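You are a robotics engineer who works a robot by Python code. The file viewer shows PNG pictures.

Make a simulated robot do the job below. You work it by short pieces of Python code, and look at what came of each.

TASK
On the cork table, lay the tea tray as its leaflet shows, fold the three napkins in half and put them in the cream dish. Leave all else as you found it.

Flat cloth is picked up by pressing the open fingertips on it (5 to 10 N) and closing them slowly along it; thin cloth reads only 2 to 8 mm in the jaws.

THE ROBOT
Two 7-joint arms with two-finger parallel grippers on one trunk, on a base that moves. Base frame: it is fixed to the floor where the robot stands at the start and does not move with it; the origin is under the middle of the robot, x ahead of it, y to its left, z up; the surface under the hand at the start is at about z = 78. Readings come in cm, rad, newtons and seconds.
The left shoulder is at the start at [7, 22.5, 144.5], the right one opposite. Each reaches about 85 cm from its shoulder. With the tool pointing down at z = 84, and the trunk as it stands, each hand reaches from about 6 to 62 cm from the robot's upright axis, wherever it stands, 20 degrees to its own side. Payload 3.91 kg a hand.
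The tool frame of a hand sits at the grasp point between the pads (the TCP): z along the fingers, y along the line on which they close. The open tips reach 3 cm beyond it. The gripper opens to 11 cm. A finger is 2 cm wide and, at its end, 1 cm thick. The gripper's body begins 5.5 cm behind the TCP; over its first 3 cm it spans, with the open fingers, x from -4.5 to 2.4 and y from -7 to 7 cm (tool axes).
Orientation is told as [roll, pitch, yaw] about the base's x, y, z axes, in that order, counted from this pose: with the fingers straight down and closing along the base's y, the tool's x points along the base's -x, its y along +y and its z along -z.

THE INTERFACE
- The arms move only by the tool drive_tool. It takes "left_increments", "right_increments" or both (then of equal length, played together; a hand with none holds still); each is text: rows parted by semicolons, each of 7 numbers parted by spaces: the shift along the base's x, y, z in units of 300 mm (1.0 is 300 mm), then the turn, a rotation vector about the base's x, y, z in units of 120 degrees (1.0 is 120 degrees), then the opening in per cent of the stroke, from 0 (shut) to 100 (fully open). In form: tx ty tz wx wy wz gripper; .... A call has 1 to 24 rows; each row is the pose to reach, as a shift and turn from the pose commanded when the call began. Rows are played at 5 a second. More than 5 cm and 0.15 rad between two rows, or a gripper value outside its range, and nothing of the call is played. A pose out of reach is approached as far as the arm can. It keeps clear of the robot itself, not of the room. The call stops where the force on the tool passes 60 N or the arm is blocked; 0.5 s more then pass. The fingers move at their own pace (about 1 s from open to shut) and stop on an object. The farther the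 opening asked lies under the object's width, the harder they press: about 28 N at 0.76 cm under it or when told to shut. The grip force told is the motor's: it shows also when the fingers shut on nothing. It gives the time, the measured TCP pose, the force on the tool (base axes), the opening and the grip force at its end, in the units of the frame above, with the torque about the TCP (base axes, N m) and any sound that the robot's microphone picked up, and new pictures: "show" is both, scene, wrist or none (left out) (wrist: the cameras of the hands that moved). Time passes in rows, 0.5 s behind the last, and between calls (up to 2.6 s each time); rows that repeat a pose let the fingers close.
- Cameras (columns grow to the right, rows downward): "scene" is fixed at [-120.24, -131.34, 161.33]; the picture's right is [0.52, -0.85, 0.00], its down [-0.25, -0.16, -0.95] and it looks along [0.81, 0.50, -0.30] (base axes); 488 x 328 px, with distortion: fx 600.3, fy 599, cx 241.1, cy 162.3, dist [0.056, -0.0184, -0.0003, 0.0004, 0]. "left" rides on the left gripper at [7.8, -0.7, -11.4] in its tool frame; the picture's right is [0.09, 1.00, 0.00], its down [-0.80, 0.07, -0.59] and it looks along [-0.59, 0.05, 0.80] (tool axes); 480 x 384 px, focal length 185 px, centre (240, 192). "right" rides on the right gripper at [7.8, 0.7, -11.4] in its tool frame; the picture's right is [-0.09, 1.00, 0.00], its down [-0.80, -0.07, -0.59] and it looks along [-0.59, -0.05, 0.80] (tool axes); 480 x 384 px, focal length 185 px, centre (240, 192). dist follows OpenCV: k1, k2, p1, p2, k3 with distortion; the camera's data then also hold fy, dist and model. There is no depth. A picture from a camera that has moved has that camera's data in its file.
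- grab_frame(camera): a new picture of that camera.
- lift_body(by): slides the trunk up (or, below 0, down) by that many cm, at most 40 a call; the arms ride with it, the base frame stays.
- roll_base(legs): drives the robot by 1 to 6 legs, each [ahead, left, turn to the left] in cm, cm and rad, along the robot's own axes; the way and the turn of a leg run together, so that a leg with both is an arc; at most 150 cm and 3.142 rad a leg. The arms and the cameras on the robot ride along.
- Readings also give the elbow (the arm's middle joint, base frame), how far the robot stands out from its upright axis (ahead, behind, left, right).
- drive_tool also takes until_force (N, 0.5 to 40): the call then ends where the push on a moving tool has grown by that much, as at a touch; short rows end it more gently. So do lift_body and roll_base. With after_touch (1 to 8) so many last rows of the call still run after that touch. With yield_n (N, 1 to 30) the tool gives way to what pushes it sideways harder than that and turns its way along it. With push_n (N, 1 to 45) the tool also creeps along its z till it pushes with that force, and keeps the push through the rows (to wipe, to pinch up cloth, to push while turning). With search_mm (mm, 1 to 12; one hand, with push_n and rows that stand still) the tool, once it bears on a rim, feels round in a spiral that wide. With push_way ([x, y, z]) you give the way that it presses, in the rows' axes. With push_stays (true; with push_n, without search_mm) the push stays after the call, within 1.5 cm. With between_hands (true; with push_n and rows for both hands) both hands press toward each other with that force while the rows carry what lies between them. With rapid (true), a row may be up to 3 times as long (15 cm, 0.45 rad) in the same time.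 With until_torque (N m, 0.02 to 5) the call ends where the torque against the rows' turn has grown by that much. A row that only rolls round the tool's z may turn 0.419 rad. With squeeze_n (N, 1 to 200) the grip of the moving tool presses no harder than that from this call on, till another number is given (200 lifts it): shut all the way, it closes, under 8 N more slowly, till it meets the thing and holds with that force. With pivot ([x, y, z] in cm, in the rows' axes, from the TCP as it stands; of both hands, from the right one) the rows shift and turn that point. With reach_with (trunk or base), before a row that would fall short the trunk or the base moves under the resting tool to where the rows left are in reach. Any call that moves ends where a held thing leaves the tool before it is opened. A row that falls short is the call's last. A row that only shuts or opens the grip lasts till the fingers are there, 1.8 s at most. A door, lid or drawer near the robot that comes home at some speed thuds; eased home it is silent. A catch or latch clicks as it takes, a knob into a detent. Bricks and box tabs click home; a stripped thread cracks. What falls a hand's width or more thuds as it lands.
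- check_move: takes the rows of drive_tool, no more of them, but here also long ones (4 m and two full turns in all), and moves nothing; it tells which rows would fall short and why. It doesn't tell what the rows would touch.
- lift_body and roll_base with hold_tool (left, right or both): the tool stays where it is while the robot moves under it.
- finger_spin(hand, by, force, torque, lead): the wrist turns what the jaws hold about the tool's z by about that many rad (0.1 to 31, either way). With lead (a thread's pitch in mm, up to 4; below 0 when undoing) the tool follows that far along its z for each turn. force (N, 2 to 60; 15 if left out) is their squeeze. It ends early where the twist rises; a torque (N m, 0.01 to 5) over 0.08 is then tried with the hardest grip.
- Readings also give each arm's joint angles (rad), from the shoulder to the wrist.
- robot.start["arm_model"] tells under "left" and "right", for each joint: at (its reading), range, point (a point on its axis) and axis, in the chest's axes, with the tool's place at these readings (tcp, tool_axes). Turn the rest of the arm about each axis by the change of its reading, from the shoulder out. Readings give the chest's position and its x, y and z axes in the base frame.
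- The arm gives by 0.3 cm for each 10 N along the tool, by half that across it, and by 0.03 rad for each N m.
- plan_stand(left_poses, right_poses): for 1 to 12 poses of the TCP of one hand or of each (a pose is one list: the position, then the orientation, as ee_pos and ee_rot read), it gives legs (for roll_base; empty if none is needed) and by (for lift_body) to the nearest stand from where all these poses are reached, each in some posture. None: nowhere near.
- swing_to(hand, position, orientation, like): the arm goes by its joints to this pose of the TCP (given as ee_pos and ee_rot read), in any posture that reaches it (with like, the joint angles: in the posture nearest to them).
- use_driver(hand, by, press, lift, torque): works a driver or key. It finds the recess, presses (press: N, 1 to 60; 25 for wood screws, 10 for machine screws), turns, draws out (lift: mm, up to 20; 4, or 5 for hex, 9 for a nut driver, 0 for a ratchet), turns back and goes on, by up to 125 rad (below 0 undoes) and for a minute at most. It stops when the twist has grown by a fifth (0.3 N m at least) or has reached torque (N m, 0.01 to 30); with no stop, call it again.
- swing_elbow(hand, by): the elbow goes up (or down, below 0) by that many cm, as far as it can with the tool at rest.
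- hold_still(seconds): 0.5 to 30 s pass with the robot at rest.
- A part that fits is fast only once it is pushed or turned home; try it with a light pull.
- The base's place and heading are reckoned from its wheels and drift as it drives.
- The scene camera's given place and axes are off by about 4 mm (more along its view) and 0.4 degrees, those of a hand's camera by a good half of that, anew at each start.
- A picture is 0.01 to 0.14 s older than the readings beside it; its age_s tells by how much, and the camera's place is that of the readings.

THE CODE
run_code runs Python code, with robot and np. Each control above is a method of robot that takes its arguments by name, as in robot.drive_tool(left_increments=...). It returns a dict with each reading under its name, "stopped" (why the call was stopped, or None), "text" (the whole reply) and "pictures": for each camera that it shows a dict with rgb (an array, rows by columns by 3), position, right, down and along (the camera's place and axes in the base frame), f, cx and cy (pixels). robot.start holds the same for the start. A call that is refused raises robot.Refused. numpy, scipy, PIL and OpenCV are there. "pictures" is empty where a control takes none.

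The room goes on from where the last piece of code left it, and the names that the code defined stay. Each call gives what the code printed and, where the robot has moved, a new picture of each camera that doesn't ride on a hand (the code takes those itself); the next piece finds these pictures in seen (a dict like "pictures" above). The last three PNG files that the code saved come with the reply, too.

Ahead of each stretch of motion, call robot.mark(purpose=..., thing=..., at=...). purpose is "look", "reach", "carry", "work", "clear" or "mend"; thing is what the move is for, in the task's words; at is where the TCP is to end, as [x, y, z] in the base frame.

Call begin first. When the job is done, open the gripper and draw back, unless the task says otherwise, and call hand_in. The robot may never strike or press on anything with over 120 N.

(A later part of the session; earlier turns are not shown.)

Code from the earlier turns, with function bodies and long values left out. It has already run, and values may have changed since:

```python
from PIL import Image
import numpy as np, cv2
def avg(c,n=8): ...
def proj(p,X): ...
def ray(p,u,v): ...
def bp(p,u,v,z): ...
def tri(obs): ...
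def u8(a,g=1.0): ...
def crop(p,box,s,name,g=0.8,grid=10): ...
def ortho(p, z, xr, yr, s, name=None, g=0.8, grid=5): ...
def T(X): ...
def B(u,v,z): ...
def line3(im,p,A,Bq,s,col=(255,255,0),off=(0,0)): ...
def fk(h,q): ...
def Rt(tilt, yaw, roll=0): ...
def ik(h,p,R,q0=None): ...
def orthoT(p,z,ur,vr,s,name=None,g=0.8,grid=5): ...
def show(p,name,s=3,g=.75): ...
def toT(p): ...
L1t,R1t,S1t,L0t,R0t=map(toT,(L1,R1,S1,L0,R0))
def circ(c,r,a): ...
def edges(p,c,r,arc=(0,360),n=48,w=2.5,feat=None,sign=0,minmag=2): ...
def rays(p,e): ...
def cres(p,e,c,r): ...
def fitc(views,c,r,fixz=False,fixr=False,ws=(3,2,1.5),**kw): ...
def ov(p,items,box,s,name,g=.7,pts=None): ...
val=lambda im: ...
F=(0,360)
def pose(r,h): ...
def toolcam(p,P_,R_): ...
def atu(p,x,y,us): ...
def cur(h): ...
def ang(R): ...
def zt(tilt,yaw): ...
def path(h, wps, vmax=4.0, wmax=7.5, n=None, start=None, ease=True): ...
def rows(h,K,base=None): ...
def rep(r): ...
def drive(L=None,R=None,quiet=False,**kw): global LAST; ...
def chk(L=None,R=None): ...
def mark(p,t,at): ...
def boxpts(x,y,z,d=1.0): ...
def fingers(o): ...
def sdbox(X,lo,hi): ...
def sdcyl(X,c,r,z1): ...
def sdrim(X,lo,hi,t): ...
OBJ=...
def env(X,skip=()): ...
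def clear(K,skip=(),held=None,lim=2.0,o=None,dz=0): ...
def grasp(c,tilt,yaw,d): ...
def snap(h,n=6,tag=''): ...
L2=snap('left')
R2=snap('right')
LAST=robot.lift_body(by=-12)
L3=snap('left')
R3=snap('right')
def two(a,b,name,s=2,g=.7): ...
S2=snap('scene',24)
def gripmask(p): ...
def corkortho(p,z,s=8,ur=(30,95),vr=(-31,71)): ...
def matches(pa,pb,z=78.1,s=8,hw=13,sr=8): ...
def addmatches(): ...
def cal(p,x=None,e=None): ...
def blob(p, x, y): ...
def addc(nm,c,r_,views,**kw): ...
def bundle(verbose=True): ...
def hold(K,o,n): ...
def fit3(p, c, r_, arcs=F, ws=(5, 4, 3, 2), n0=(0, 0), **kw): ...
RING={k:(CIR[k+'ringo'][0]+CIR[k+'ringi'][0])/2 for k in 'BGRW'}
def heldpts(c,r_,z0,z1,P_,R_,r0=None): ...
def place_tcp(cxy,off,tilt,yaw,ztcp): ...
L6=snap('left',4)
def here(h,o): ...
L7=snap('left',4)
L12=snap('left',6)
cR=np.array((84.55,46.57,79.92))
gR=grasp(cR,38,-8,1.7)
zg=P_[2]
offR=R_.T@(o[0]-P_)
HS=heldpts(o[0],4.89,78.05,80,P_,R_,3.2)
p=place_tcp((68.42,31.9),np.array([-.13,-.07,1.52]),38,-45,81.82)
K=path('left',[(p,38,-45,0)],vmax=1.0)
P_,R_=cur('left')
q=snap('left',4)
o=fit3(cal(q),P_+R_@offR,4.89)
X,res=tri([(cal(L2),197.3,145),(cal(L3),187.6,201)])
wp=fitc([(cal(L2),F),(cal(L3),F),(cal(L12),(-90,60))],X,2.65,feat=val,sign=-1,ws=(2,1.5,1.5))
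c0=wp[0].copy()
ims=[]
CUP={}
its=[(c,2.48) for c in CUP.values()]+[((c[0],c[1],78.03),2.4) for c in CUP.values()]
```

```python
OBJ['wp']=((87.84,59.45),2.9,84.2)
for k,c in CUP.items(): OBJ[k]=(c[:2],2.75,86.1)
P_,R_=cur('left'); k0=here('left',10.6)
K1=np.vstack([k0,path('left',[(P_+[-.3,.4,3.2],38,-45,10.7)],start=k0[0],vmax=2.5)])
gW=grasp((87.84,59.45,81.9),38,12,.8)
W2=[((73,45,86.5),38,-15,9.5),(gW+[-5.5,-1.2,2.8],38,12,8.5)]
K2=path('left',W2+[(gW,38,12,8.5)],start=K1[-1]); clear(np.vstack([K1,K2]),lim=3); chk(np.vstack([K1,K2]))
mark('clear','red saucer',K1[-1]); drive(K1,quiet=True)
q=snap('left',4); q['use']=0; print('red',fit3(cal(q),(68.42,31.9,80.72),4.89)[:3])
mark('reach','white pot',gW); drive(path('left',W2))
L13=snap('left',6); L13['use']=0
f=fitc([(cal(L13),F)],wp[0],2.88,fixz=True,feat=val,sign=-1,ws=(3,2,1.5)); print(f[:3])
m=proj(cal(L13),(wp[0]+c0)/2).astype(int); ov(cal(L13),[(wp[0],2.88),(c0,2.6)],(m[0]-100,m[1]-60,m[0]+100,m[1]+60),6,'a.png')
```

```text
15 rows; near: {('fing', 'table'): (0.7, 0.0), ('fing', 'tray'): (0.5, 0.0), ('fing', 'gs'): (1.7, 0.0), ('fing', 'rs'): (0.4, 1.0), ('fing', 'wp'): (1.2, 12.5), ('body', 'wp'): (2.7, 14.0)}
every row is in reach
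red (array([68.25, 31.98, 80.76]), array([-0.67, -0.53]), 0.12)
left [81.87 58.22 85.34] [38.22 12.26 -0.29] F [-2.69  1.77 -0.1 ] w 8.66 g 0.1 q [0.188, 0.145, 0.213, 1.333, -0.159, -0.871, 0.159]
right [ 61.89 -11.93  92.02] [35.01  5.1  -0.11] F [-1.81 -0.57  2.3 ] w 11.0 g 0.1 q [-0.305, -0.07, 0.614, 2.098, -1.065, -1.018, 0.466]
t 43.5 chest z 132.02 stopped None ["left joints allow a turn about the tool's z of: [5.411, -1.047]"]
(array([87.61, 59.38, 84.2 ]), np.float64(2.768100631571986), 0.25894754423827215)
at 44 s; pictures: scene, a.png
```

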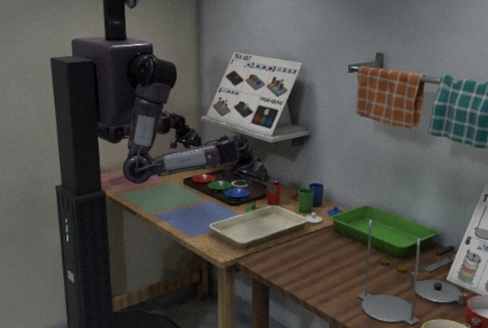

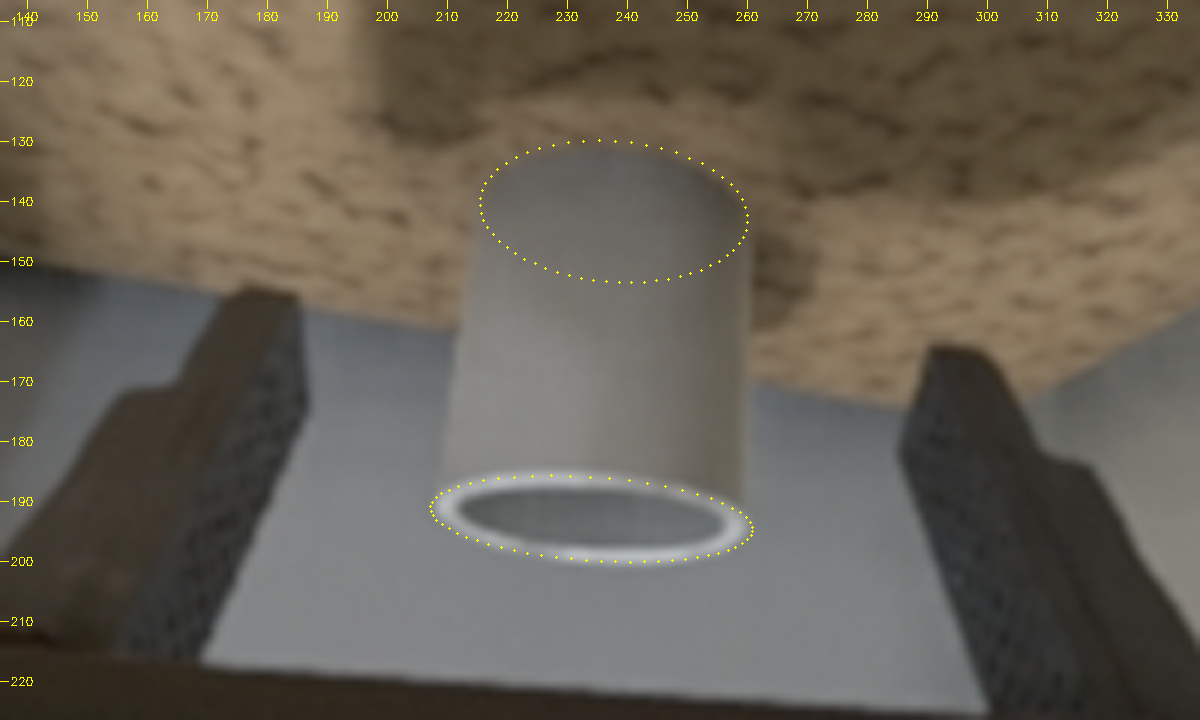

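```python
cW=np.array((87.8,59.42,81.9)); gW=grasp(cW,38,12,.8)
K=path('left',[(gW,38,12,8.5)],vmax=2.5)
mark('reach','white pot',gW); drive(hold(K,0,1),squeeze_n=12)
OBJ.pop('wp'); P_,R_=cur('left'); zg=P_[2]
L14=snap('left',4); L14['use']=0
m=proj(cal(L14),cW).astype(int); ov(cal(L14),[((87.8,59.42,84.2),2.85),((87.8,59.42,78.03),2.6)],(m[0]-100,m[1]-70,m[0]+100,m[1]+60),6,'a.png')
offW=R_.T@(np.array([87.8,59.42,78.03])-P_); print(offW)
HS=heldpts(cW,2.88,78.05,84.2,P_,R_,2.6)
p=place_tcp(RING['W'],offW,38,-22,zg+.7)
K=path('left',[(P_+[-2,-1,3.3],38,10,0),((79.5,42,86.6),38,-6,0),(p+[0,2.2,3.2],38,-21,0),(p+[0,0,1.6],38,-22,0)],vmax=3.5); clear(K,held=HS,o=5.6,lim=3)
clear([np.r_[p,38,-22,8,0]],lim=3); chk(K)
```

```text
left [87.38 59.26 82.51] [37.93 11.97  0.23] F [-2.34 -0.02  0.4 ] w 5.51 g 10.0 q [0.422, 0.18, 0.154, 0.948, -0.112, -0.724, 0.124]
right [ 61.9  -11.92  92.02] [35.01  5.1  -0.11] F [-1.87 -0.7   2.2 ] w 11.0 g 0.0 q [-0.307, -0.072, 0.614, 2.098, -1.065, -1.018, 0.466]
t 46.9 chest z 132.02 stopped None ["left joints allow a turn about the tool's z of: [5.411, -5.585]"]
[2.4  0.05 3.81]
15 rows; near: {('fing', 'table'): (2.7, 0.0), ('held', 'table'): (1.3, 0.0), ('wrist', 'shelf'): (1.5, 12.0), ('held', 'tray'): (2.0, 6.5)}
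1 rows; near: {('fing', 'table'): (2.1, 0.0), ('fing', 'tray'): (1.9, 0.0)}
every row is in reach
at 47 s; pictures: scene, a.png
```

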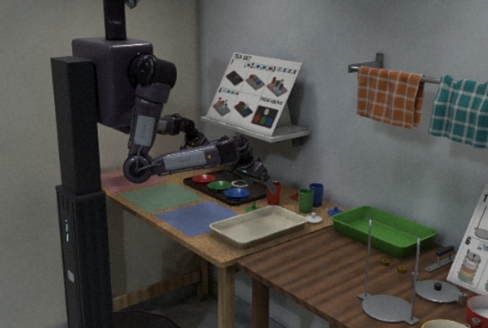

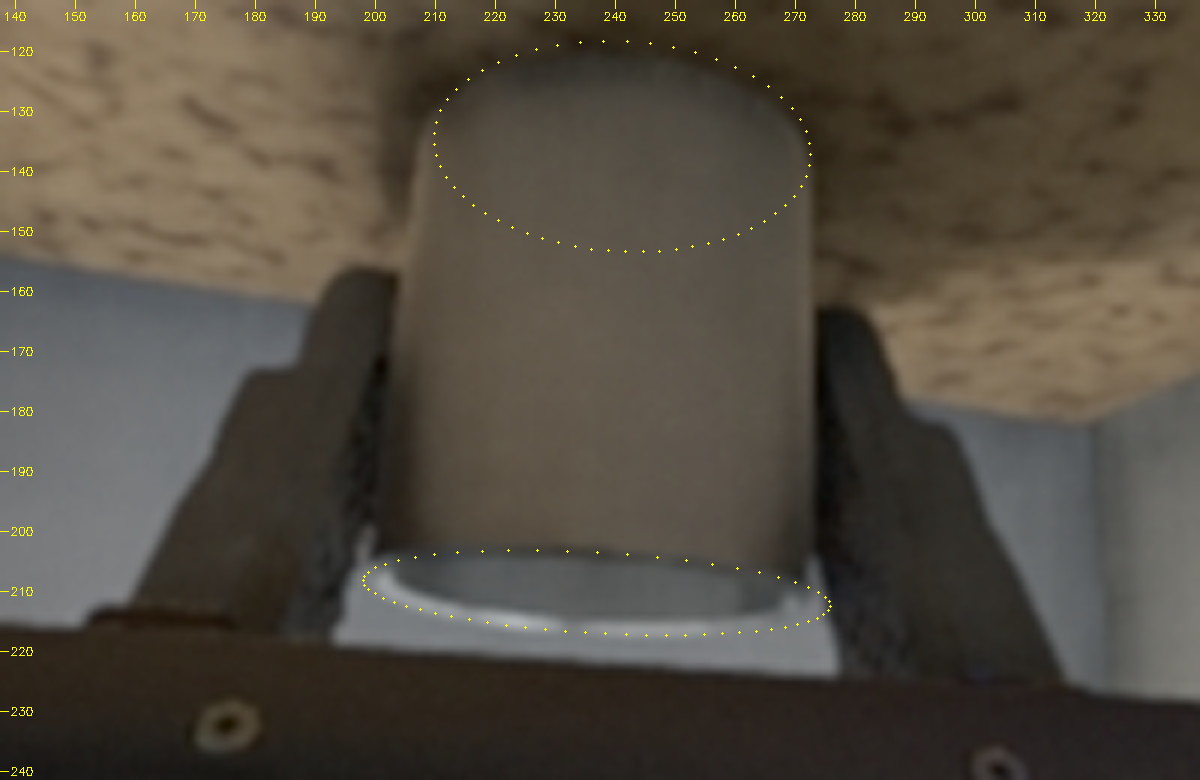

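```python
offW[1]=0
p=place_tcp(RING['W'],offW,38,-10,zg+.7)
K=path('left',[(P_+[-2.5,-1,3.0],38,10,0),((78.3,42,86.0),38,0,0),(p+[-.2,3,2.2],38,-9,0),(p+[0,0,1.4],38,-10,0)],vmax=3.5); clear(K,held=HS,o=5.6,lim=3.5)
mark('carry','white pot to the white ring',p); drive(K)
q=snap('left',4); q['use']=0; P_,R_=cur('left'); cb=P_+R_@offW; print(cb)
print(fitc([(cal(q),(90,260))],RING['W'],3.8,fixz=True,fixr=True,feat=val,sign=-1,ws=(3,2,2))[:3],RING['W'])
m=proj(cal(q),cb).astype(int); ov(cal(q),[(cb,2.6),(cb+[0,0,6.17],2.85),(RING['W'],2.97),(RING['W'],3.8)],(m[0]-100,m[1]-60,m[0]+100,m[1]+90),6,'a.png',g=.6)
```

```text
15 rows; near: {('fing', 'table'): (2.6, 0.0), ('held', 'table'): (1.2, 0.0), ('wrist', 'shelf'): (2.8, 4.0), ('fing', 'tray'): (2.8, 8.5), ('held', 'tray'): (1.4, 8.5), ('held', 'rs'): (3.0, 9.5), ('held', 'gs'): (3.3, 14.0)}
left [78.76 20.88 84.63] [ 38.22 -10.14   0.  ] F [-2.17 -0.49 -0.6 ] w 5.51 g 10.2 q [0.209, -0.077, -0.567, 1.307, 0.307, -0.876, 0.099]
right [ 61.91 -12.04  91.97] [35.01  4.98 -0.  ] F [-1.98 -2.13  1.4 ] w 11.0 g 0.0 q [-0.305, -0.07, 0.614, 2.098, -1.065, -1.019, 0.466]
t 50.9 chest z 132.02 stopped None ["left joints allow a turn about the tool's z of: [5.76, -0.175]"]
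[79.21 20.79 80.15]
(array([79.27, 20.8 , 79.13]), np.float64(3.8), 0.12063776343963721) [79.24 20.8  79.13]
at 51 s; pictures: scene, a.png
```

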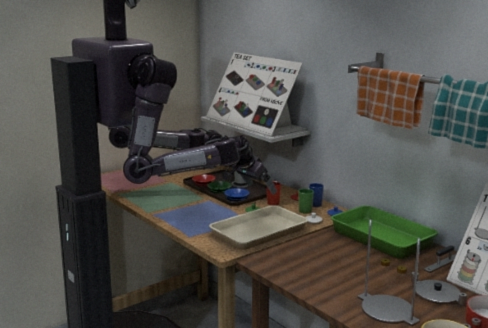

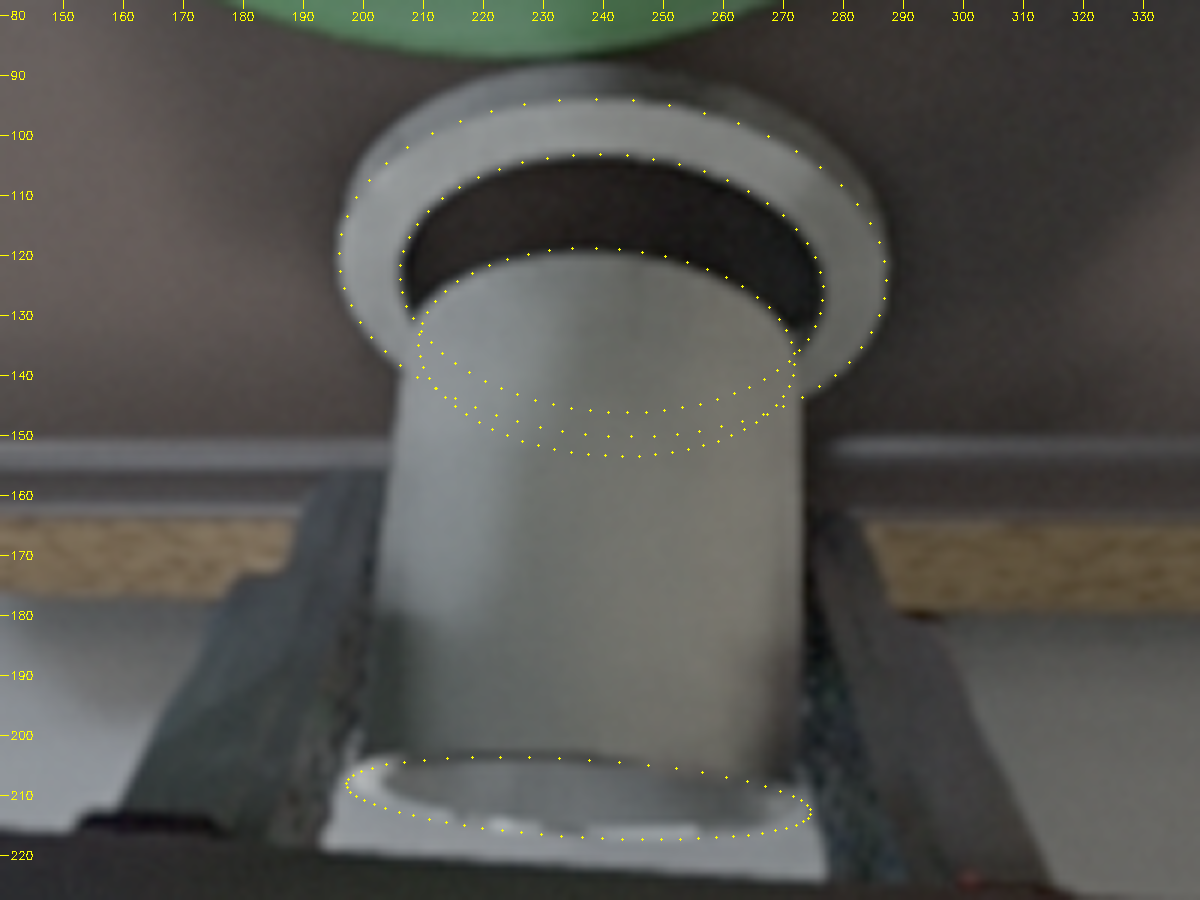

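```python
p=place_tcp((79.26,20.8),offW,38,-10,zg+.58)
mark('carry','white pot into the white ring',p); drive(path('left',[(p,38,-10,0)],vmax=1.0),until_force=5)
P_,R_=cur('left'); cb=P_+R_@offW; print(cb)
OBJ['wp']=(cb[:2],2.9,84.9)
k0=here('left',8.2)
KL=np.vstack([k0,path('left',[(P_+[-4.5,.8,3.2],38,-10,8.4),((66,28,92),34,-8,8.5),((56,50,96),25,0,8.5)],start=k0[0])])
gC=grasp((*CUP['rc'][:2],83.5),35,3,.8)
KR=path('right',[(gC+[-6,-.35,3.2],35,3,8.5)],n=len(KL))
clear(KL,lim=3); clear(KR,lim=3); chk(KL,KR)
```

```text
left [78.81 20.83 83.13] [ 37.7  -10.32   0.29] F [-2.15  0.9   0.  ] w 5.51 g 9.8 q [0.22, -0.086, -0.564, 1.251, 0.298, -0.841, 0.108]
right [ 61.92 -12.05  91.98] [35.01  4.98 -0.  ] F [-1.98 -2.13  1.3 ] w 11.0 g 0.1 q [-0.305, -0.07, 0.614, 2.098, -1.065, -1.019, 0.466]
t 52.0 chest z 132.02 stopped None ["left joints allow a turn about the tool's z of: [5.76, 0.0]"]
[79.24 20.78 78.65]
14 rows; near: {('fing', 'table'): (2.0, 0.0), ('fing', 'tray'): (2.5, 0.0), ('fing', 'wp'): (1.1, 1.0), ('body', 'wp'): (2.6, 0.0)}
14 rows; near: {('fing', 'dish'): (2.7, 10.0)}
every row is in reach
at 52 s; pictures: scene
```

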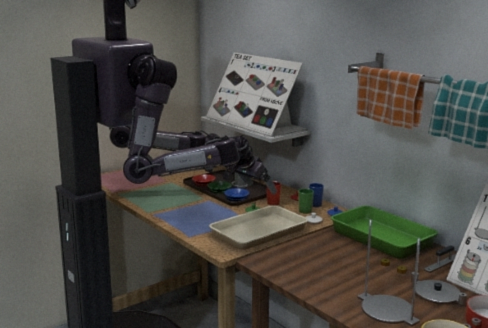

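```python
KL=np.vstack([k0,path('left',[(P_+[-4.5,.8,3.2],38,-10,8.4),((66,28,92),34,-8,8.5),((57,53,96),25,0,8.5)],start=k0[0])])
KR=path('right',[((66,-6.5,90),35,4,9.5),(gC+[-6,-.35,3.2],35,3,8.5)],n=len(KL)); clear(KR,lim=3)
mark('reach','red cup (left hand clears the white pot)',gC); drive(KL,KR)
L15=snap('left',6); R4=snap('right',6)
f=fitc([(cal(R4),F)],CUP['rc'],2.45,fixz=True,feat=val,sign=1,ws=(3,2,1.5)); print(f[:3])
its=[(c,2.45) for c in CUP.values()]+[((c[0],c[1],78.03),2.33) for c in CUP.values()]
ov(cal(R4),its,(100,70,380,230),5,'a.png'); show(L15,'b.png',2)
```

```text
15 rows; near: {}
left [57.   53.05 95.99] [25.32  0.17 -0.17] F [-1.12 -0.42 -0.1 ] w 8.42 g 0.0 q [-0.518, 0.869, 0.319, 2.285, -1.223, -0.77, 1.686]
right [70.21 -3.22 87.39] [35.12  3.26 -0.17] F [-1.93 -0.83  0.6 ] w 8.5 g 0.0 q [-0.229, 0.117, 0.047, 1.868, -0.26, -1.009, 0.237]
t 59.2 chest z 132.07 stopped None ["left joints allow a turn about the tool's z of: [4.887, -1.396]", "right joints allow a turn about the tool's z of: [0.698, -4.712]"]
(array([76.8 , -2.97, 86.05]), np.float64(2.4557159539596025), 0.18653771362756977)
at 59 s; pictures: scene, a.png, b.png
```

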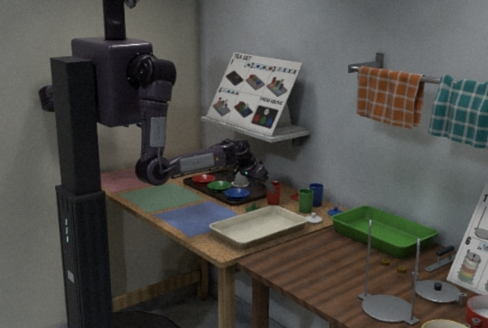

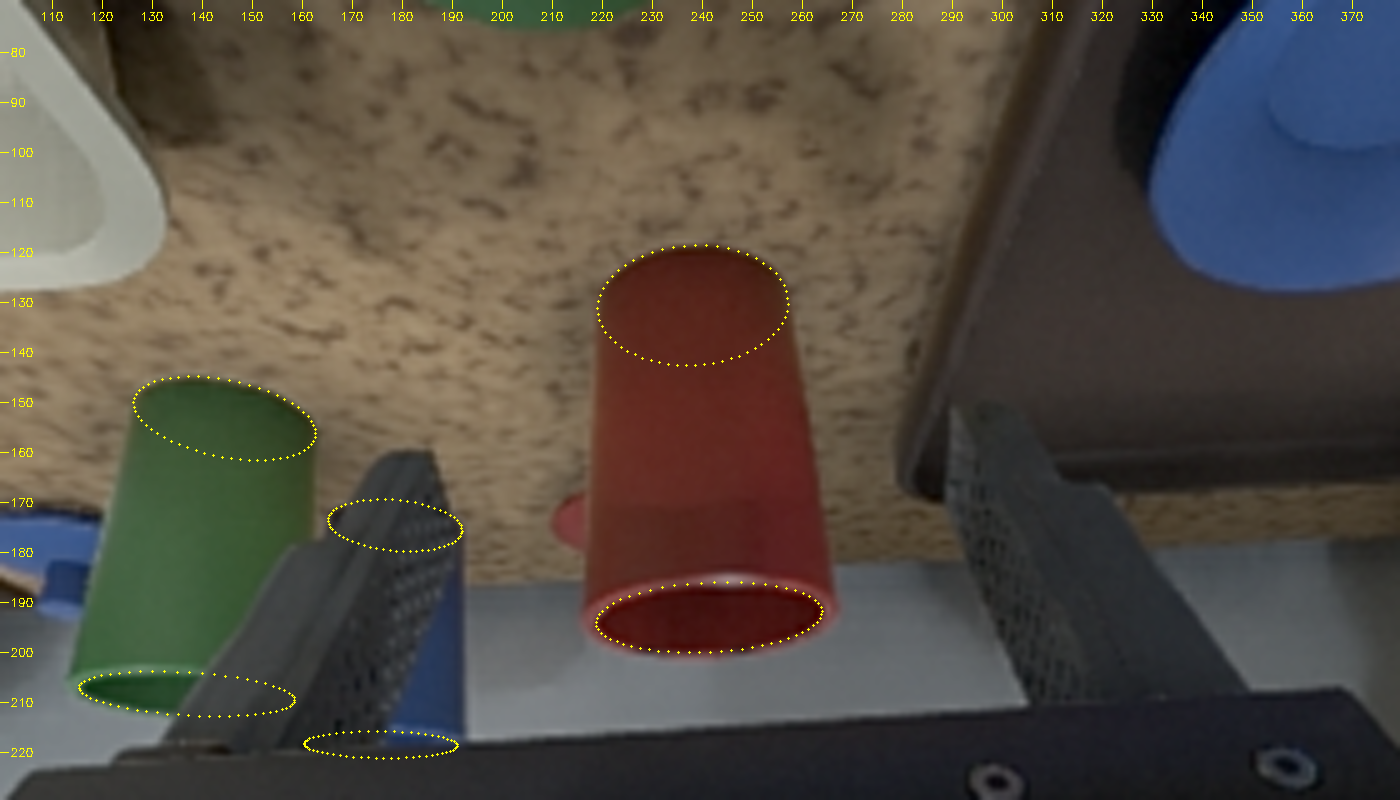

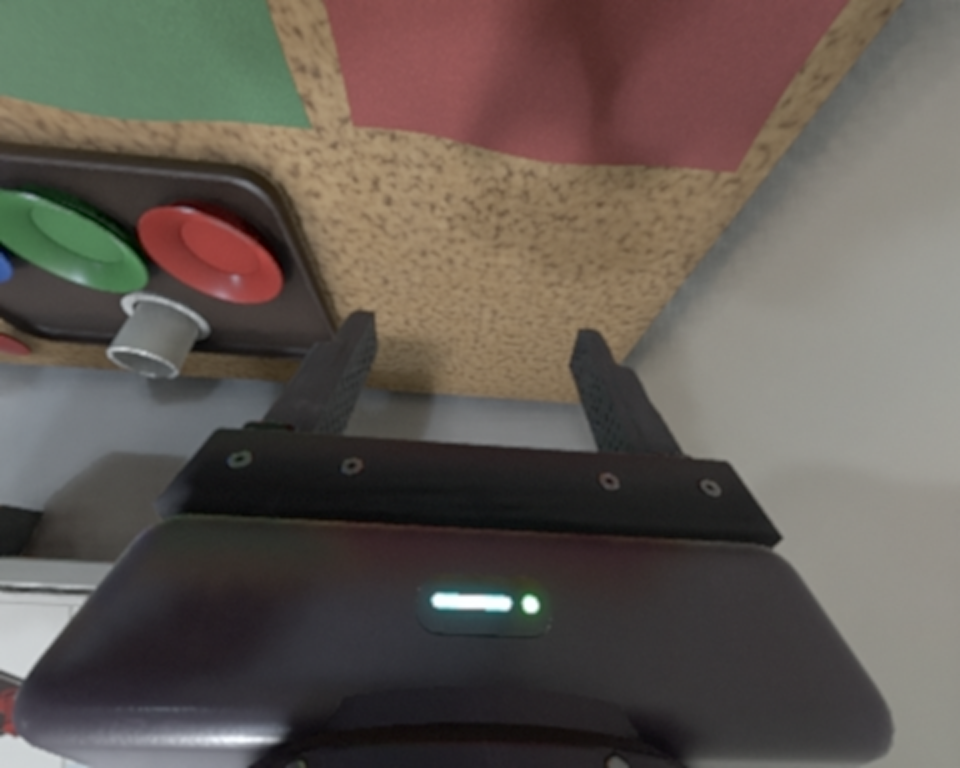

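```python
print(T(np.array(LAST['left_elbow'])),T(np.array(LAST['right_elbow'])),LAST['text'][-400:])
for nm,c in(('rs',(68.3,31.95,80.73)),('gs',(68.35,20.75,80.73))): print(nm,fitc([(cal(L15),F)],c,4.89,fixz=True)[:3])
print('wp',fitc([(cal(L15),F)],(79.24,20.78,84.9),2.85,fixz=True,feat=val,sign=-1)[:3])
for z in (79.3,79.5,79.7,79.9):
    print(z,fitc([(cal(L7),F)],(68.55,9.44,z),2.6,fixz=True,ws=(3,2,2),minmag=1)[:3])
print(fitc([(cal(L7),F),(cal(L6),F),(cal(R4),(-60,-10))],(68.55,9.44,79.7),2.6,ws=(3,2,2),minmag=1)[:3])
ov(cal(L7),[((68.55,9.44,79.7),2.6)],(180,90,300,180),8,'a.png')
```

```text
[ 19.8   66.49 114.8 ] [ 23.27  -5.37 102.6 ] : [19.9, -13.2, 102.6]
left joints allow a turn about the tool's z of: [4.887, -1.396]
right joints allow a turn about the tool's z of: [0.698, -4.712]
trunk travel left (down, up): [-81.6, 12.4]
robot x, y, heading: [26.78, 12.11, -0.351]
stands out: [52.0, 26.0, 54.0, 31.0]
chest position: [27.06, 12.02, 132.07]
chest axes: [[0.939, -0.3439, -0.002], [0.3439, 0.939, -0.0008], [0.0022, 0.0, 1.0]]
rs (array([68.31, 32.  , 80.73]), np.float64(4.941093518003068), 0.15937209375236355)
gs (array([68.23, 20.76, 80.73]), np.float64(5.028752430197397), 0.11207970657424254)
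wp (array([78.8 , 21.23, 84.9 ]), np.float64(2.8457848257079372), 0.23938034447979703)
79.3 (array([68.45,  9.51, 79.3 ]), np.float64(2.7299722056401228), 0.24026742324084444)
79.5 (array([68.27,  9.66, 79.5 ]), np.float64(2.6856985231689268), 0.23497450686698423)
79.7 (array([68.3 ,  9.67, 79.7 ]), np.float64(2.4077984890631123), 0.4023750325332808)
79.9 (array([68.15,  9.83, 79.9 ]), np.float64(2.3698129264987258), 0.39975048453810713)
(array([68.6 ,  9.34, 79.22]), np.float64(2.643403365144745), 0.1731803605673924)
at 59 s; pictures: a.png
```

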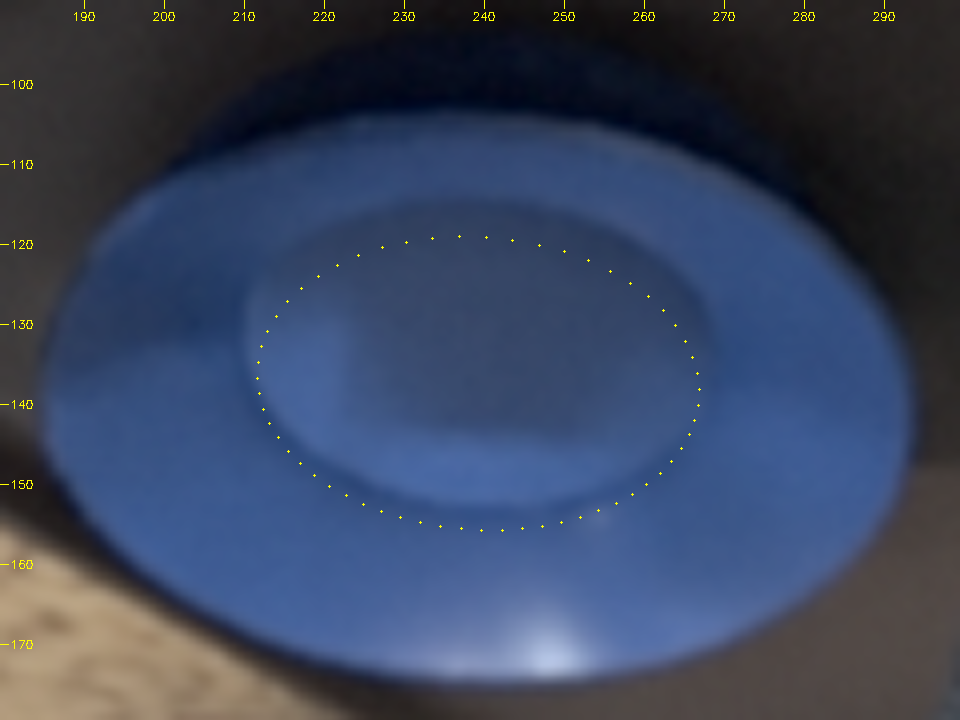

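```python
def lines2d(obs):
    A=np.zeros((2,2)); b=np.zeros(2)
    for p,x,y in obs:
        d=ray(p,x,y)[:2]; d/=np.linalg.norm(d); Mx=np.eye(2)-np.outer(d,d); A+=Mx; b+=Mx@p['position'][:2]
    return np.linalg.solve(A,b)
print('corner',lines2d([(cal(L2),248,190),(cal(L3),248,210),(cal(L12),440,205),(cal(L14),320,200),(S2,199.5,80)]))
a=ov(cal(L15),[((79.24,20.78,84.9),2.85),((79.24,20.78,78.7),2.6),(RING['W'],3.8)],(40,135,120,200),9,'a.png')
cC=np.array((76.77,-2.98,83.5)); gC=grasp(cC,35,3,.8)
K=path('right',[(gC,35,3,8.5)],vmax=2.6); clear(K)
mark('reach','red cup',gC); drive(None,hold(K,0,1),squeeze_n=12)
OBJ.pop('rc'); P_,R_=cur('right'); zg=P_[2]
offC=R_.T@(np.r_[cC[:2],78.03]-P_); print(offC); offC[1]=0
q=snap('right',4); q['use']=0; m=proj(cal(q),cC).astype(int); cb=P_+R_@offC
ov(cal(q),[(cb+[0,0,8.03],2.72),(cb,2.33)],(m[0]-100,m[1]-85,m[0]+100,m[1]+50),6,'b.png')
HS=heldpts(cC,2.72,78.05,86.1,P_,R_,2.33)
SAU={'r':np.array((68.29,31.97)),'g':np.array((68.33,20.77)),'b':np.array((68.55,9.44))}
p=place_tcp(SAU['r'],offC,35,28,zg+1.22)
K=path('right',[(P_+[-2.5,.5,3.8],35,4,0),((68,10,89.3),35,14,0),(p+[-.3,-3.5,3.7],35,26,0),(p+[0,0,2.0],35,28,0)],vmax=3.5); clear(K,held=HS,o=5.3,lim=3); chk(None,K)
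```

```text
corner [96.01 73.9 ]
5 rows; near: {('fing', 'rc'): (1.5, 4.0), ('fing', 'tray'): (1.0, 4.0)}
left [56.99 53.05 95.99] [25.21  0.28 -0.17] F [-1.17 -0.01 -0.8 ] w 8.42 g 0.1 q [-0.52, 0.869, 0.321, 2.286, -1.223, -0.77, 1.686]
right [76.37 -3.08 84.23] [34.78  2.75 -0.23] F [-0.3   0.53  1.2 ] w 5.43 g 10.7 q [-0.019, 0.127, -0.01, 1.587, -0.201, -0.941, 0.213]
t 63.5 chest z 132.07 stopped None ["right joints allow a turn about the tool's z of: [0.698, -5.411]"]
[3.2  0.1  5.32]
14 rows; near: {('fing', 'tray'): (2.9, 0.0), ('held', 'table'): (1.3, 0.0), ('held', 'tray'): (2.4, 1.5), ('held', 'bs'): (2.0, 3.0), ('held', 'gs'): (2.1, 10.5), ('held', 'rs'): (0.5, 13.0)}
every row is in reach
at 64 s; pictures: scene, a.png, b.png
```

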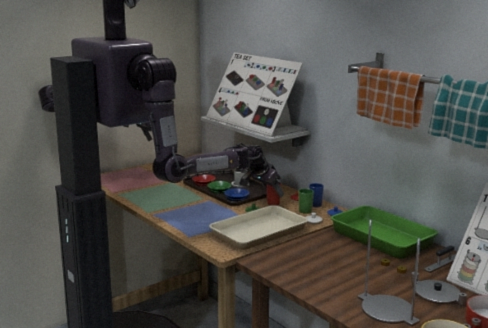

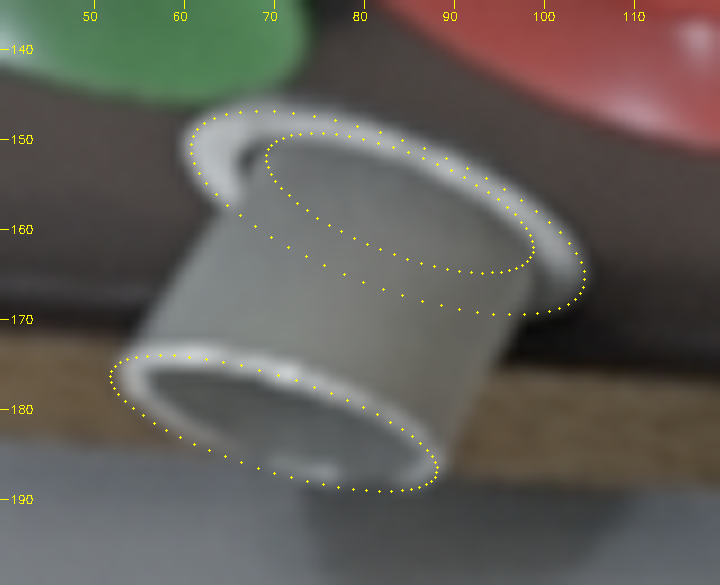

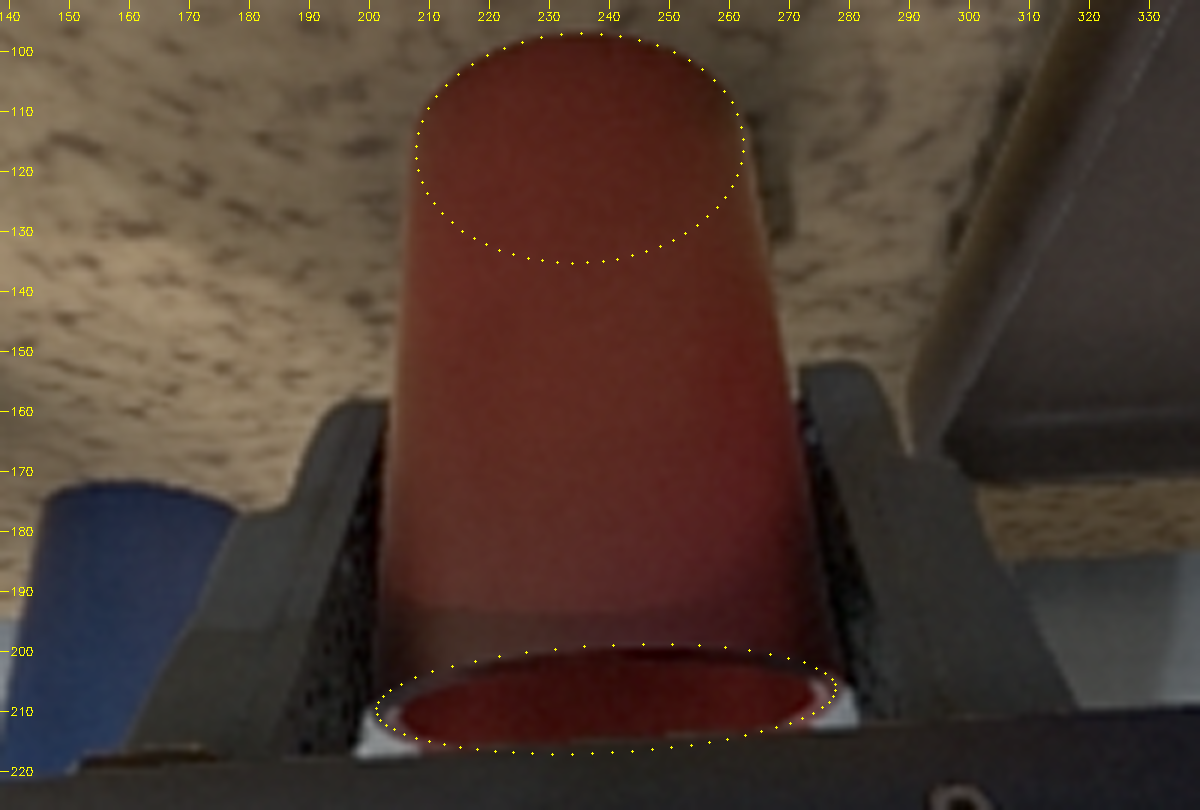

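```python
mark('carry','red cup to the red saucer',p); drive(None,K)
def cupcheck(key,name='a.png'):
    q=snap('right',4); q['use']=0; P_,R_=cur('right'); cb=P_+R_@offC; s=np.r_[SAU[key],80.73]
    f=fitc([(cal(q),(90,310))],s,4.9,fixz=True,fixr=True,ws=(4,3,2)); print('saucer',f[:3])
    g=fitc([(cal(q),(110,290))],cb,2.33,fixz=True,fixr=True,ws=(3,2,2),minmag=1); print('cup bottom',g[:3],cb)
    m=proj(cal(q),cb).astype(int); ov(cal(q),[(cb+[0,0,8.03],2.72),(cb,2.33),(s,4.9),(s-[0,0,1.48],2.67)],(m[0]-100,max(0,m[1]-65),m[0]+100,m[1]+110),5,name,g=.55)
    return f[0],g[0]
cupcheck('r')
```

```text
left [57.   53.04 95.91] [25.32  0.17 -0.17] F [-1.71  1.71 -0.6 ] w 8.42 g 0.0 q [-0.517, 0.869, 0.314, 2.286, -1.223, -0.773, 1.686]
right [67.89 31.79 87.47] [34.78 28.07  0.52] F [-0.55  0.33  0.6 ] w 5.43 g 10.0 q [0.154, -0.003, -0.873, 1.534, 0.227, -1.056, 0.185]
t 66.8 chest z 132.07 stopped None ["right joints allow a turn about the tool's z of: [0.524, -5.934]"]
saucer (array([68.29, 31.88, 80.73]), np.float64(4.9), 0.1778968493665682)
cup bottom (array([68.15, 32.03, 81.27]), np.float64(2.33), 0.37697699375569965) [68.23 32.02 81.27]
at 67 s; pictures: scene, a.png
```

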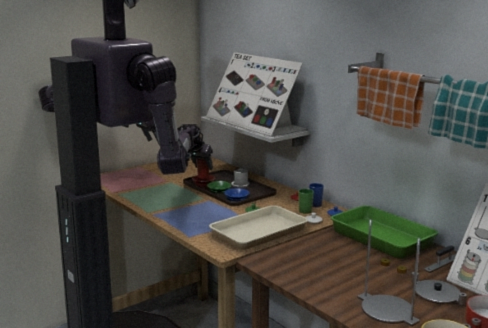

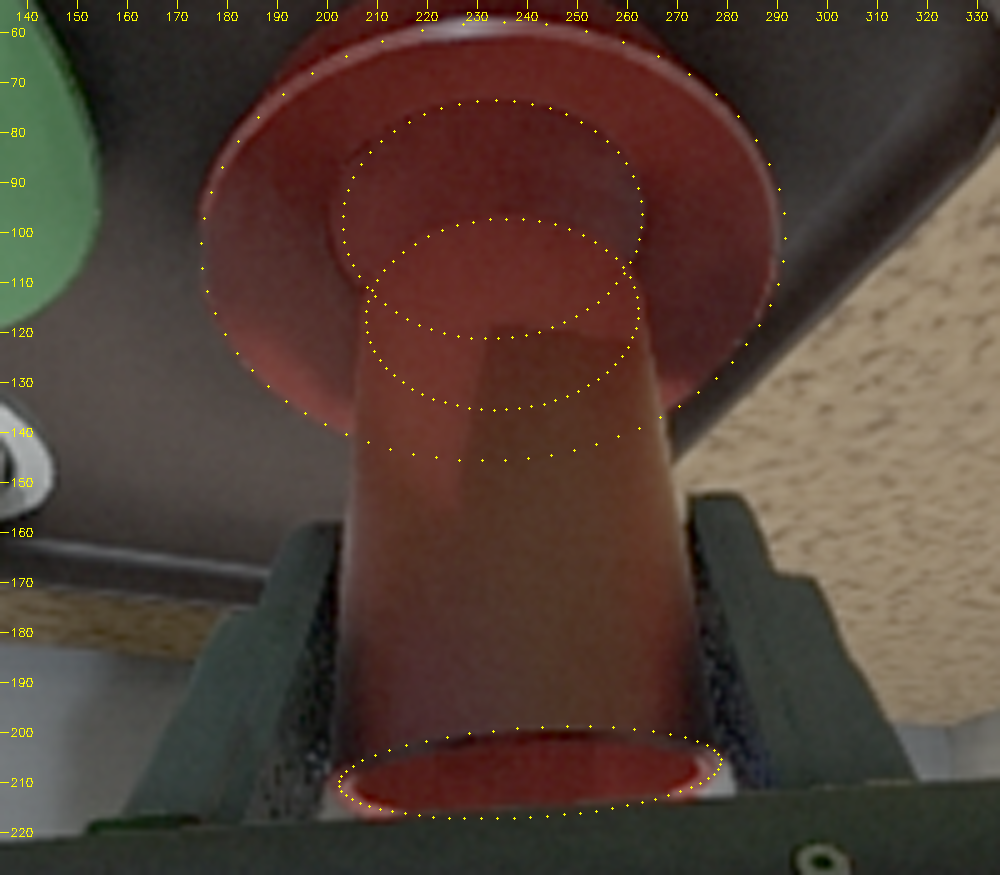

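```python
p=place_tcp((68.3,31.88),offC,35,28,zg+1.22-.3)
mark('carry','red cup onto the red saucer',p); drive(None,path('right',[(p,35,28,0)],vmax=1.0),until_force=5)
P_,R_=cur('right'); cb=P_+R_@offC; print(cb)
SAU['r']=np.array((68.29,31.88)); cupcheck('r')
OBJ['rc']=(cb[:2],2.75,87.3)
k0=here('right',8.2)
gC2=grasp((80.72,-16.47,83.5),35,-8,.8)
W2=[(P_+[-4.3,-2.3,3.3],35,28,8.4),((62,15,91),35,17,8.5),((67,-8,89.5),35,-2,8.5),(gC2+[-6,.85,3.2],35,-8,8.5)]
K=np.vstack([k0,path('right',W2,start=k0[0])]); clear(K,lim=3); chk(None,K)
clear(path('right',[(gC2,35,-8,8.5)],start=K[-1]),lim=3)
```

```text
left [57.   53.04 95.92] [25.32  0.28 -0.17] F [-1.74  1.8  -0.5 ] w 8.42 g 0.0 q [-0.517, 0.869, 0.314, 2.286, -1.222, -0.773, 1.686]
right [67.96 31.72 85.23] [35.29 27.67  0.11] F [-0.69  0.7   4.5 ] w 5.46 g 9.9 q [0.154, -0.005, -0.883, 1.47, 0.239, -0.988, 0.197]
t 68.0 chest z 132.08 stopped None ["right joints allow a turn about the tool's z of: [0.349, -5.76]"]
[68.36 31.95 79.03]
saucer (array([68.29, 31.86, 80.73]), np.float64(4.9), 0.2595979100173146)
cup bottom (array([68.18, 31.84, 79.03]), np.float64(2.33), 0.42980326753711684) [68.36 31.95 79.03]
17 rows; near: {('fing', 'tray'): (2.4, 0.0), ('fing', 'gs'): (2.9, 0.5), ('fing', 'rs'): (1.4, 0.0), ('fing', 'rc'): (1.0, 1.0), ('body', 'rc'): (2.6, 0.0)}
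every row is in reach
3 rows; near: {('fing', 'gc'): (1.5, 2.0), ('fing', 'wl'): (2.7, 1.5), ('fing', 'bc'): (2.6, 2.0), ('body', 'gc'): (2.6, 2.0)}
at 68 s; pictures: scene, a.png
```

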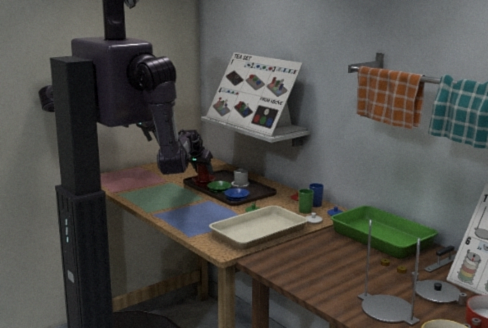

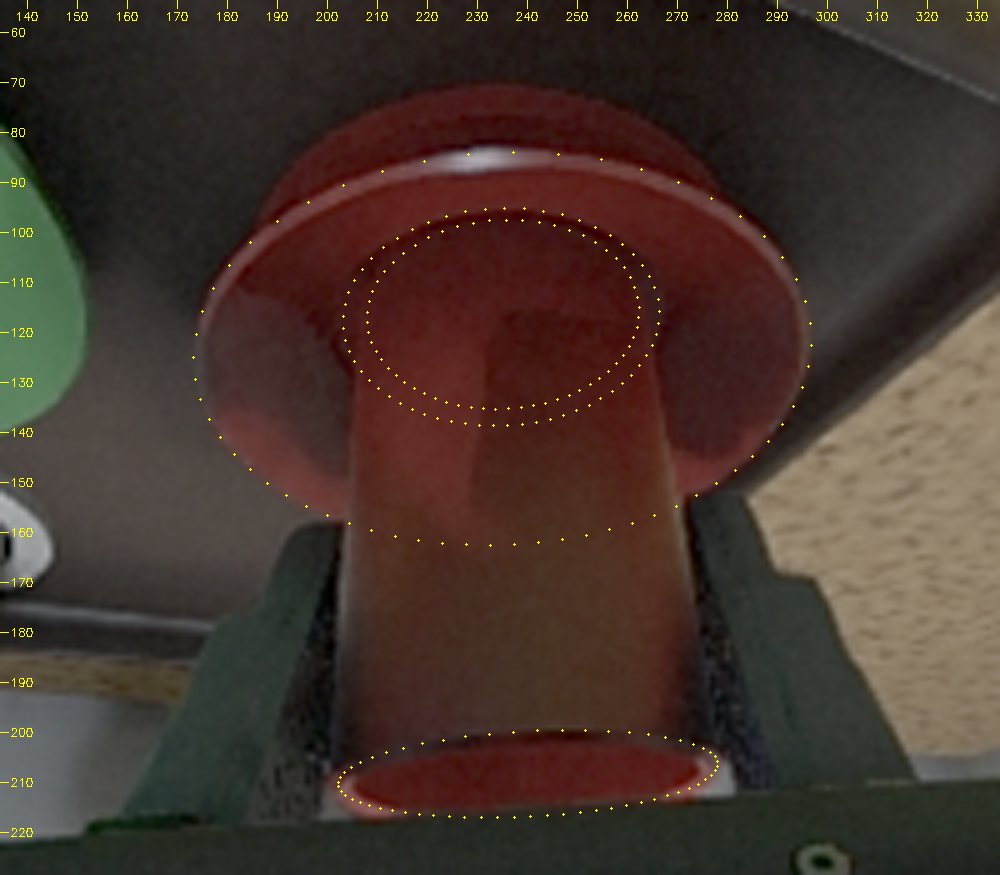

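```python
K1=np.vstack([k0,path('right',W2[:1],start=k0[0],vmax=3)])
mark('clear','red cup',K1[-1]); drive(None,K1,quiet=True)
R5=snap('right',6); R5['use']=0
f=fitc([(cal(R5),F)],(68.3,31.9,87.15),2.45,fixz=True,feat=val,sign=1,ws=(3,2,1.5)); print('red rim',f[:3])
mark('reach','green cup',gC2); drive(None,path('right',W2[1:]))
R6=snap('right',6); R6['use']=0
f=fitc([(cal(R6),F),(cal(R2),F)],CUP['gc'],2.45,feat=val,sign=1,ws=(3,2,1.5)); print(f[:3])
two(R5,R6,'a.png')
```

```text
red rim (array([68.18, 31.86, 87.15]), np.float64(2.431862247197544), 0.1500202758426986)
left [56.99 52.98 95.97] [25.32  0.17 -0.17] F [-0.6   1.59  0.1 ] w 8.42 g 0.0 q [-0.52, 0.867, 0.319, 2.286, -1.222, -0.77, 1.684]
right [ 74.2  -15.6   87.37] [35.18 -7.85  0.11] F [-2.76 -2.32  1.2 ] w 8.45 g 0.1 q [-0.059, 0.173, 0.295, 1.663, -0.433, -0.983, 0.356]
t 73.4 chest z 132.07 stopped None ["right joints allow a turn about the tool's z of: [1.047, -4.712]", 'the left forearm leant on something, up to 6 N']
(array([ 80.61, -16.44,  86.14]), np.float64(2.43402675049424), 0.13362139067369816)
at 73 s; pictures: scene, a.png
```

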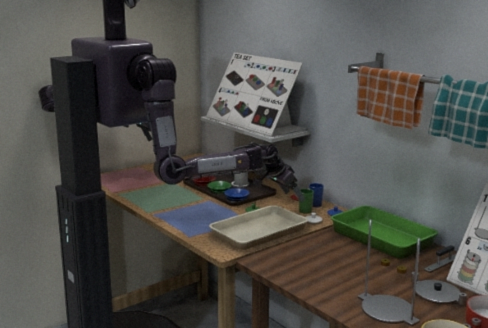

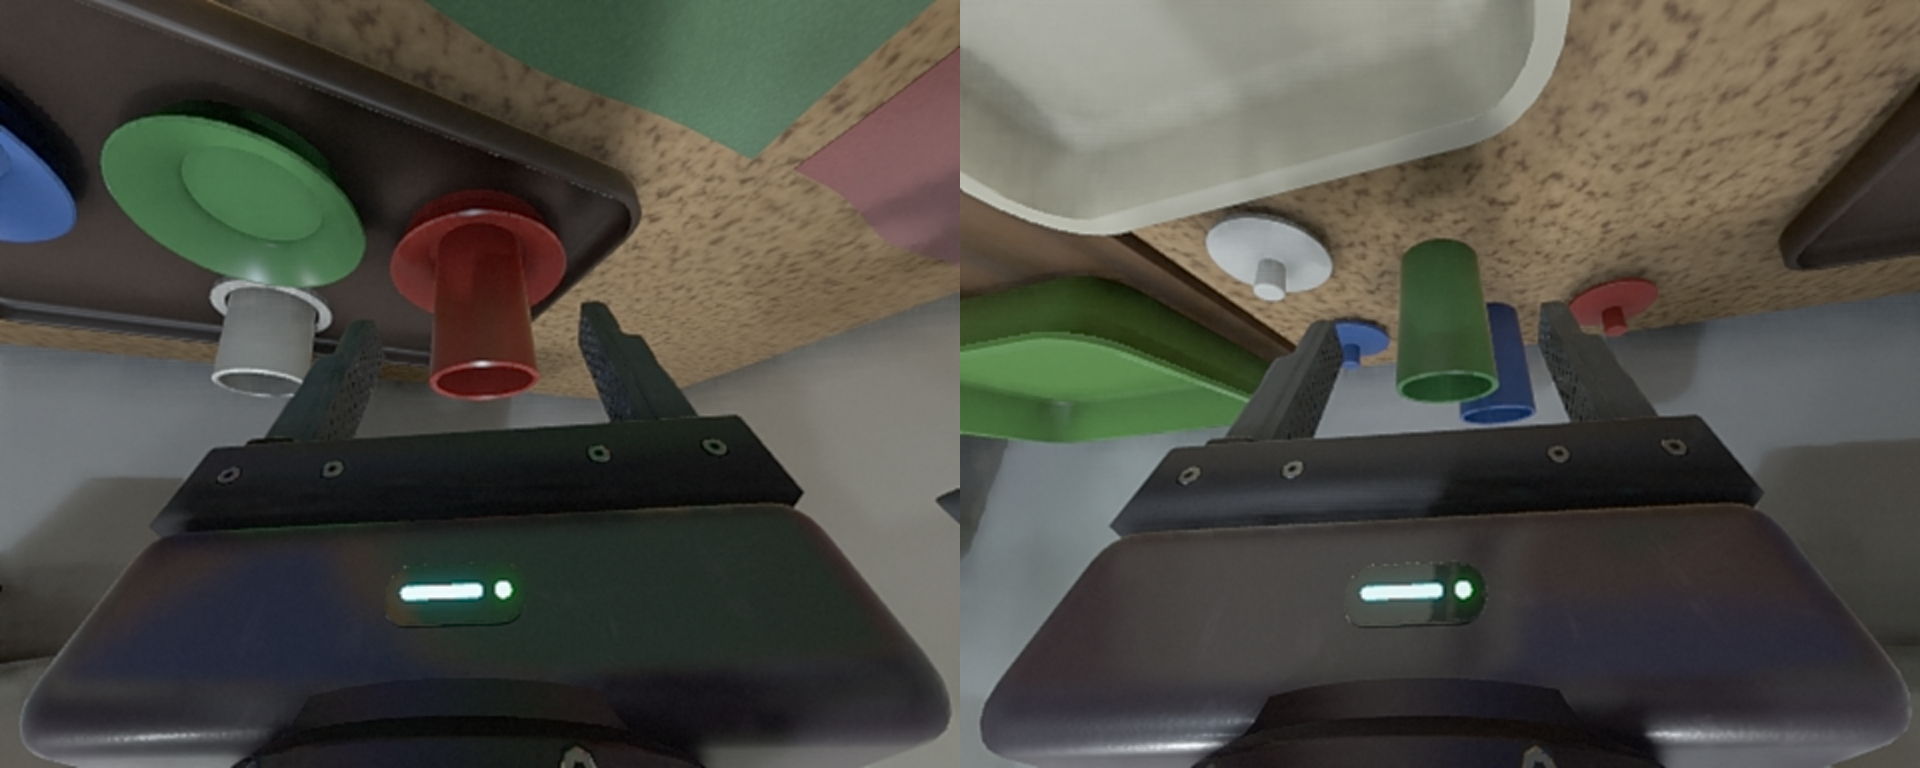

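```python
mark('mend','left elbow away from the wall',cur('left')[0])
LAST=robot.swing_elbow(hand='left',by=-9); rep(LAST); print(T(np.array(LAST['left_elbow'])),LAST['stands out'])
```

```text
left [57.03 52.95 95.99] [25.21  0.17 -0.17] F [-2.63  1.04  0.5 ] w 8.42 g 0.1 q [-0.405, 0.592, 0.391, 2.264, -1.452, -0.881, 1.588]
right [ 74.25 -15.68  87.37] [35.18 -7.74  0.11] F [-2.97 -1.76  1.  ] w 8.45 g 0.0 q [-0.058, 0.173, 0.297, 1.663, -0.435, -0.986, 0.356]
t 74.3 chest z 132.0 stopped None ['left hand out of reach, approached as far as the arm can: row 1']
[ 19.58  60.54 108.8 ] [56.0, 26.0, 47.0, 42.0]
at 74 s; pictures: scene
```

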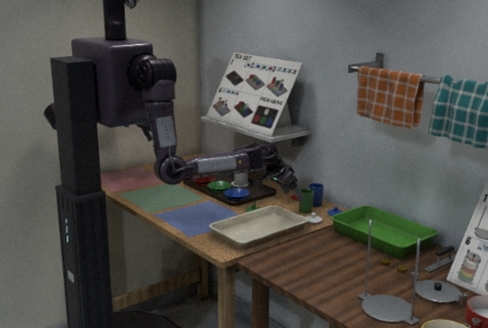

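```python
OBJ['rc']=((68.2,31.86),2.75,87.2)
print('green saucer',fitc([(cal(R5),F)],np.r_[SAU['g'],80.73],4.9,fixz=True,fixr=True)[:3])
cC=np.array((80.68,-16.45,83.5)); gC2=grasp(cC,35,-8,.8)
mark('reach','green cup',gC2); drive(None,hold(path('right',[(gC2,35,-8,8.5)],vmax=2.6),0,1),squeeze_n=12)
OBJ.pop('gc'); P_,R_=cur('right'); zg=P_[2]
offC=R_.T@(np.r_[cC[:2],78.03]-P_); print(offC); offC[1]=0
assert 5<LAST['right_gripper_width']<5.8
HS=heldpts(cC,2.72,78.05,86.1,P_,R_,2.33)
p=place_tcp(SAU['g'],offC,35,20,zg+1.1)
K=path('right',[(P_+[-2.5,1.2,3.8],35,-7,0),((71,0,89.3),35,6,0),(p+[-.1,-3.5,3.8],35,18,0),(p+[0,0,2.1],35,20,0)],vmax=3.5); clear(K,held=HS,o=5.3,lim=3); chk(None,K)
```

```text
green saucer (array([68.27, 20.75, 80.73]), np.float64(4.9), 0.21668801934766196)
left [57.01 52.96 95.98] [25.21  0.17 -0.17] F [-0.64  1.15  0.  ] w 8.42 g 0.1 q [-0.41, 0.592, 0.393, 2.265, -1.449, -0.881, 1.587]
right [ 80.2  -16.36  84.11] [35.12 -8.14 -0.11] F [-2.83 -1.28  0.8 ] w 5.41 g 10.5 q [0.14, 0.227, 0.188, 1.354, -0.318, -0.883, 0.304]
t 78.1 chest z 132.0 stopped None ["right joints allow a turn about the tool's z of: [1.396, -5.411]"]
[ 3.1  -0.01  5.25]
15 rows; near: {('held', 'table'): (1.2, 0.0), ('body', 'shelf'): (2.8, 2.0), ('held', 'dish'): (2.4, 3.5), ('held', 'bs'): (2.1, 11.5), ('held', 'gs'): (0.4, 14.0)}
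every row is in reach
at 78 s; pictures: scene
```

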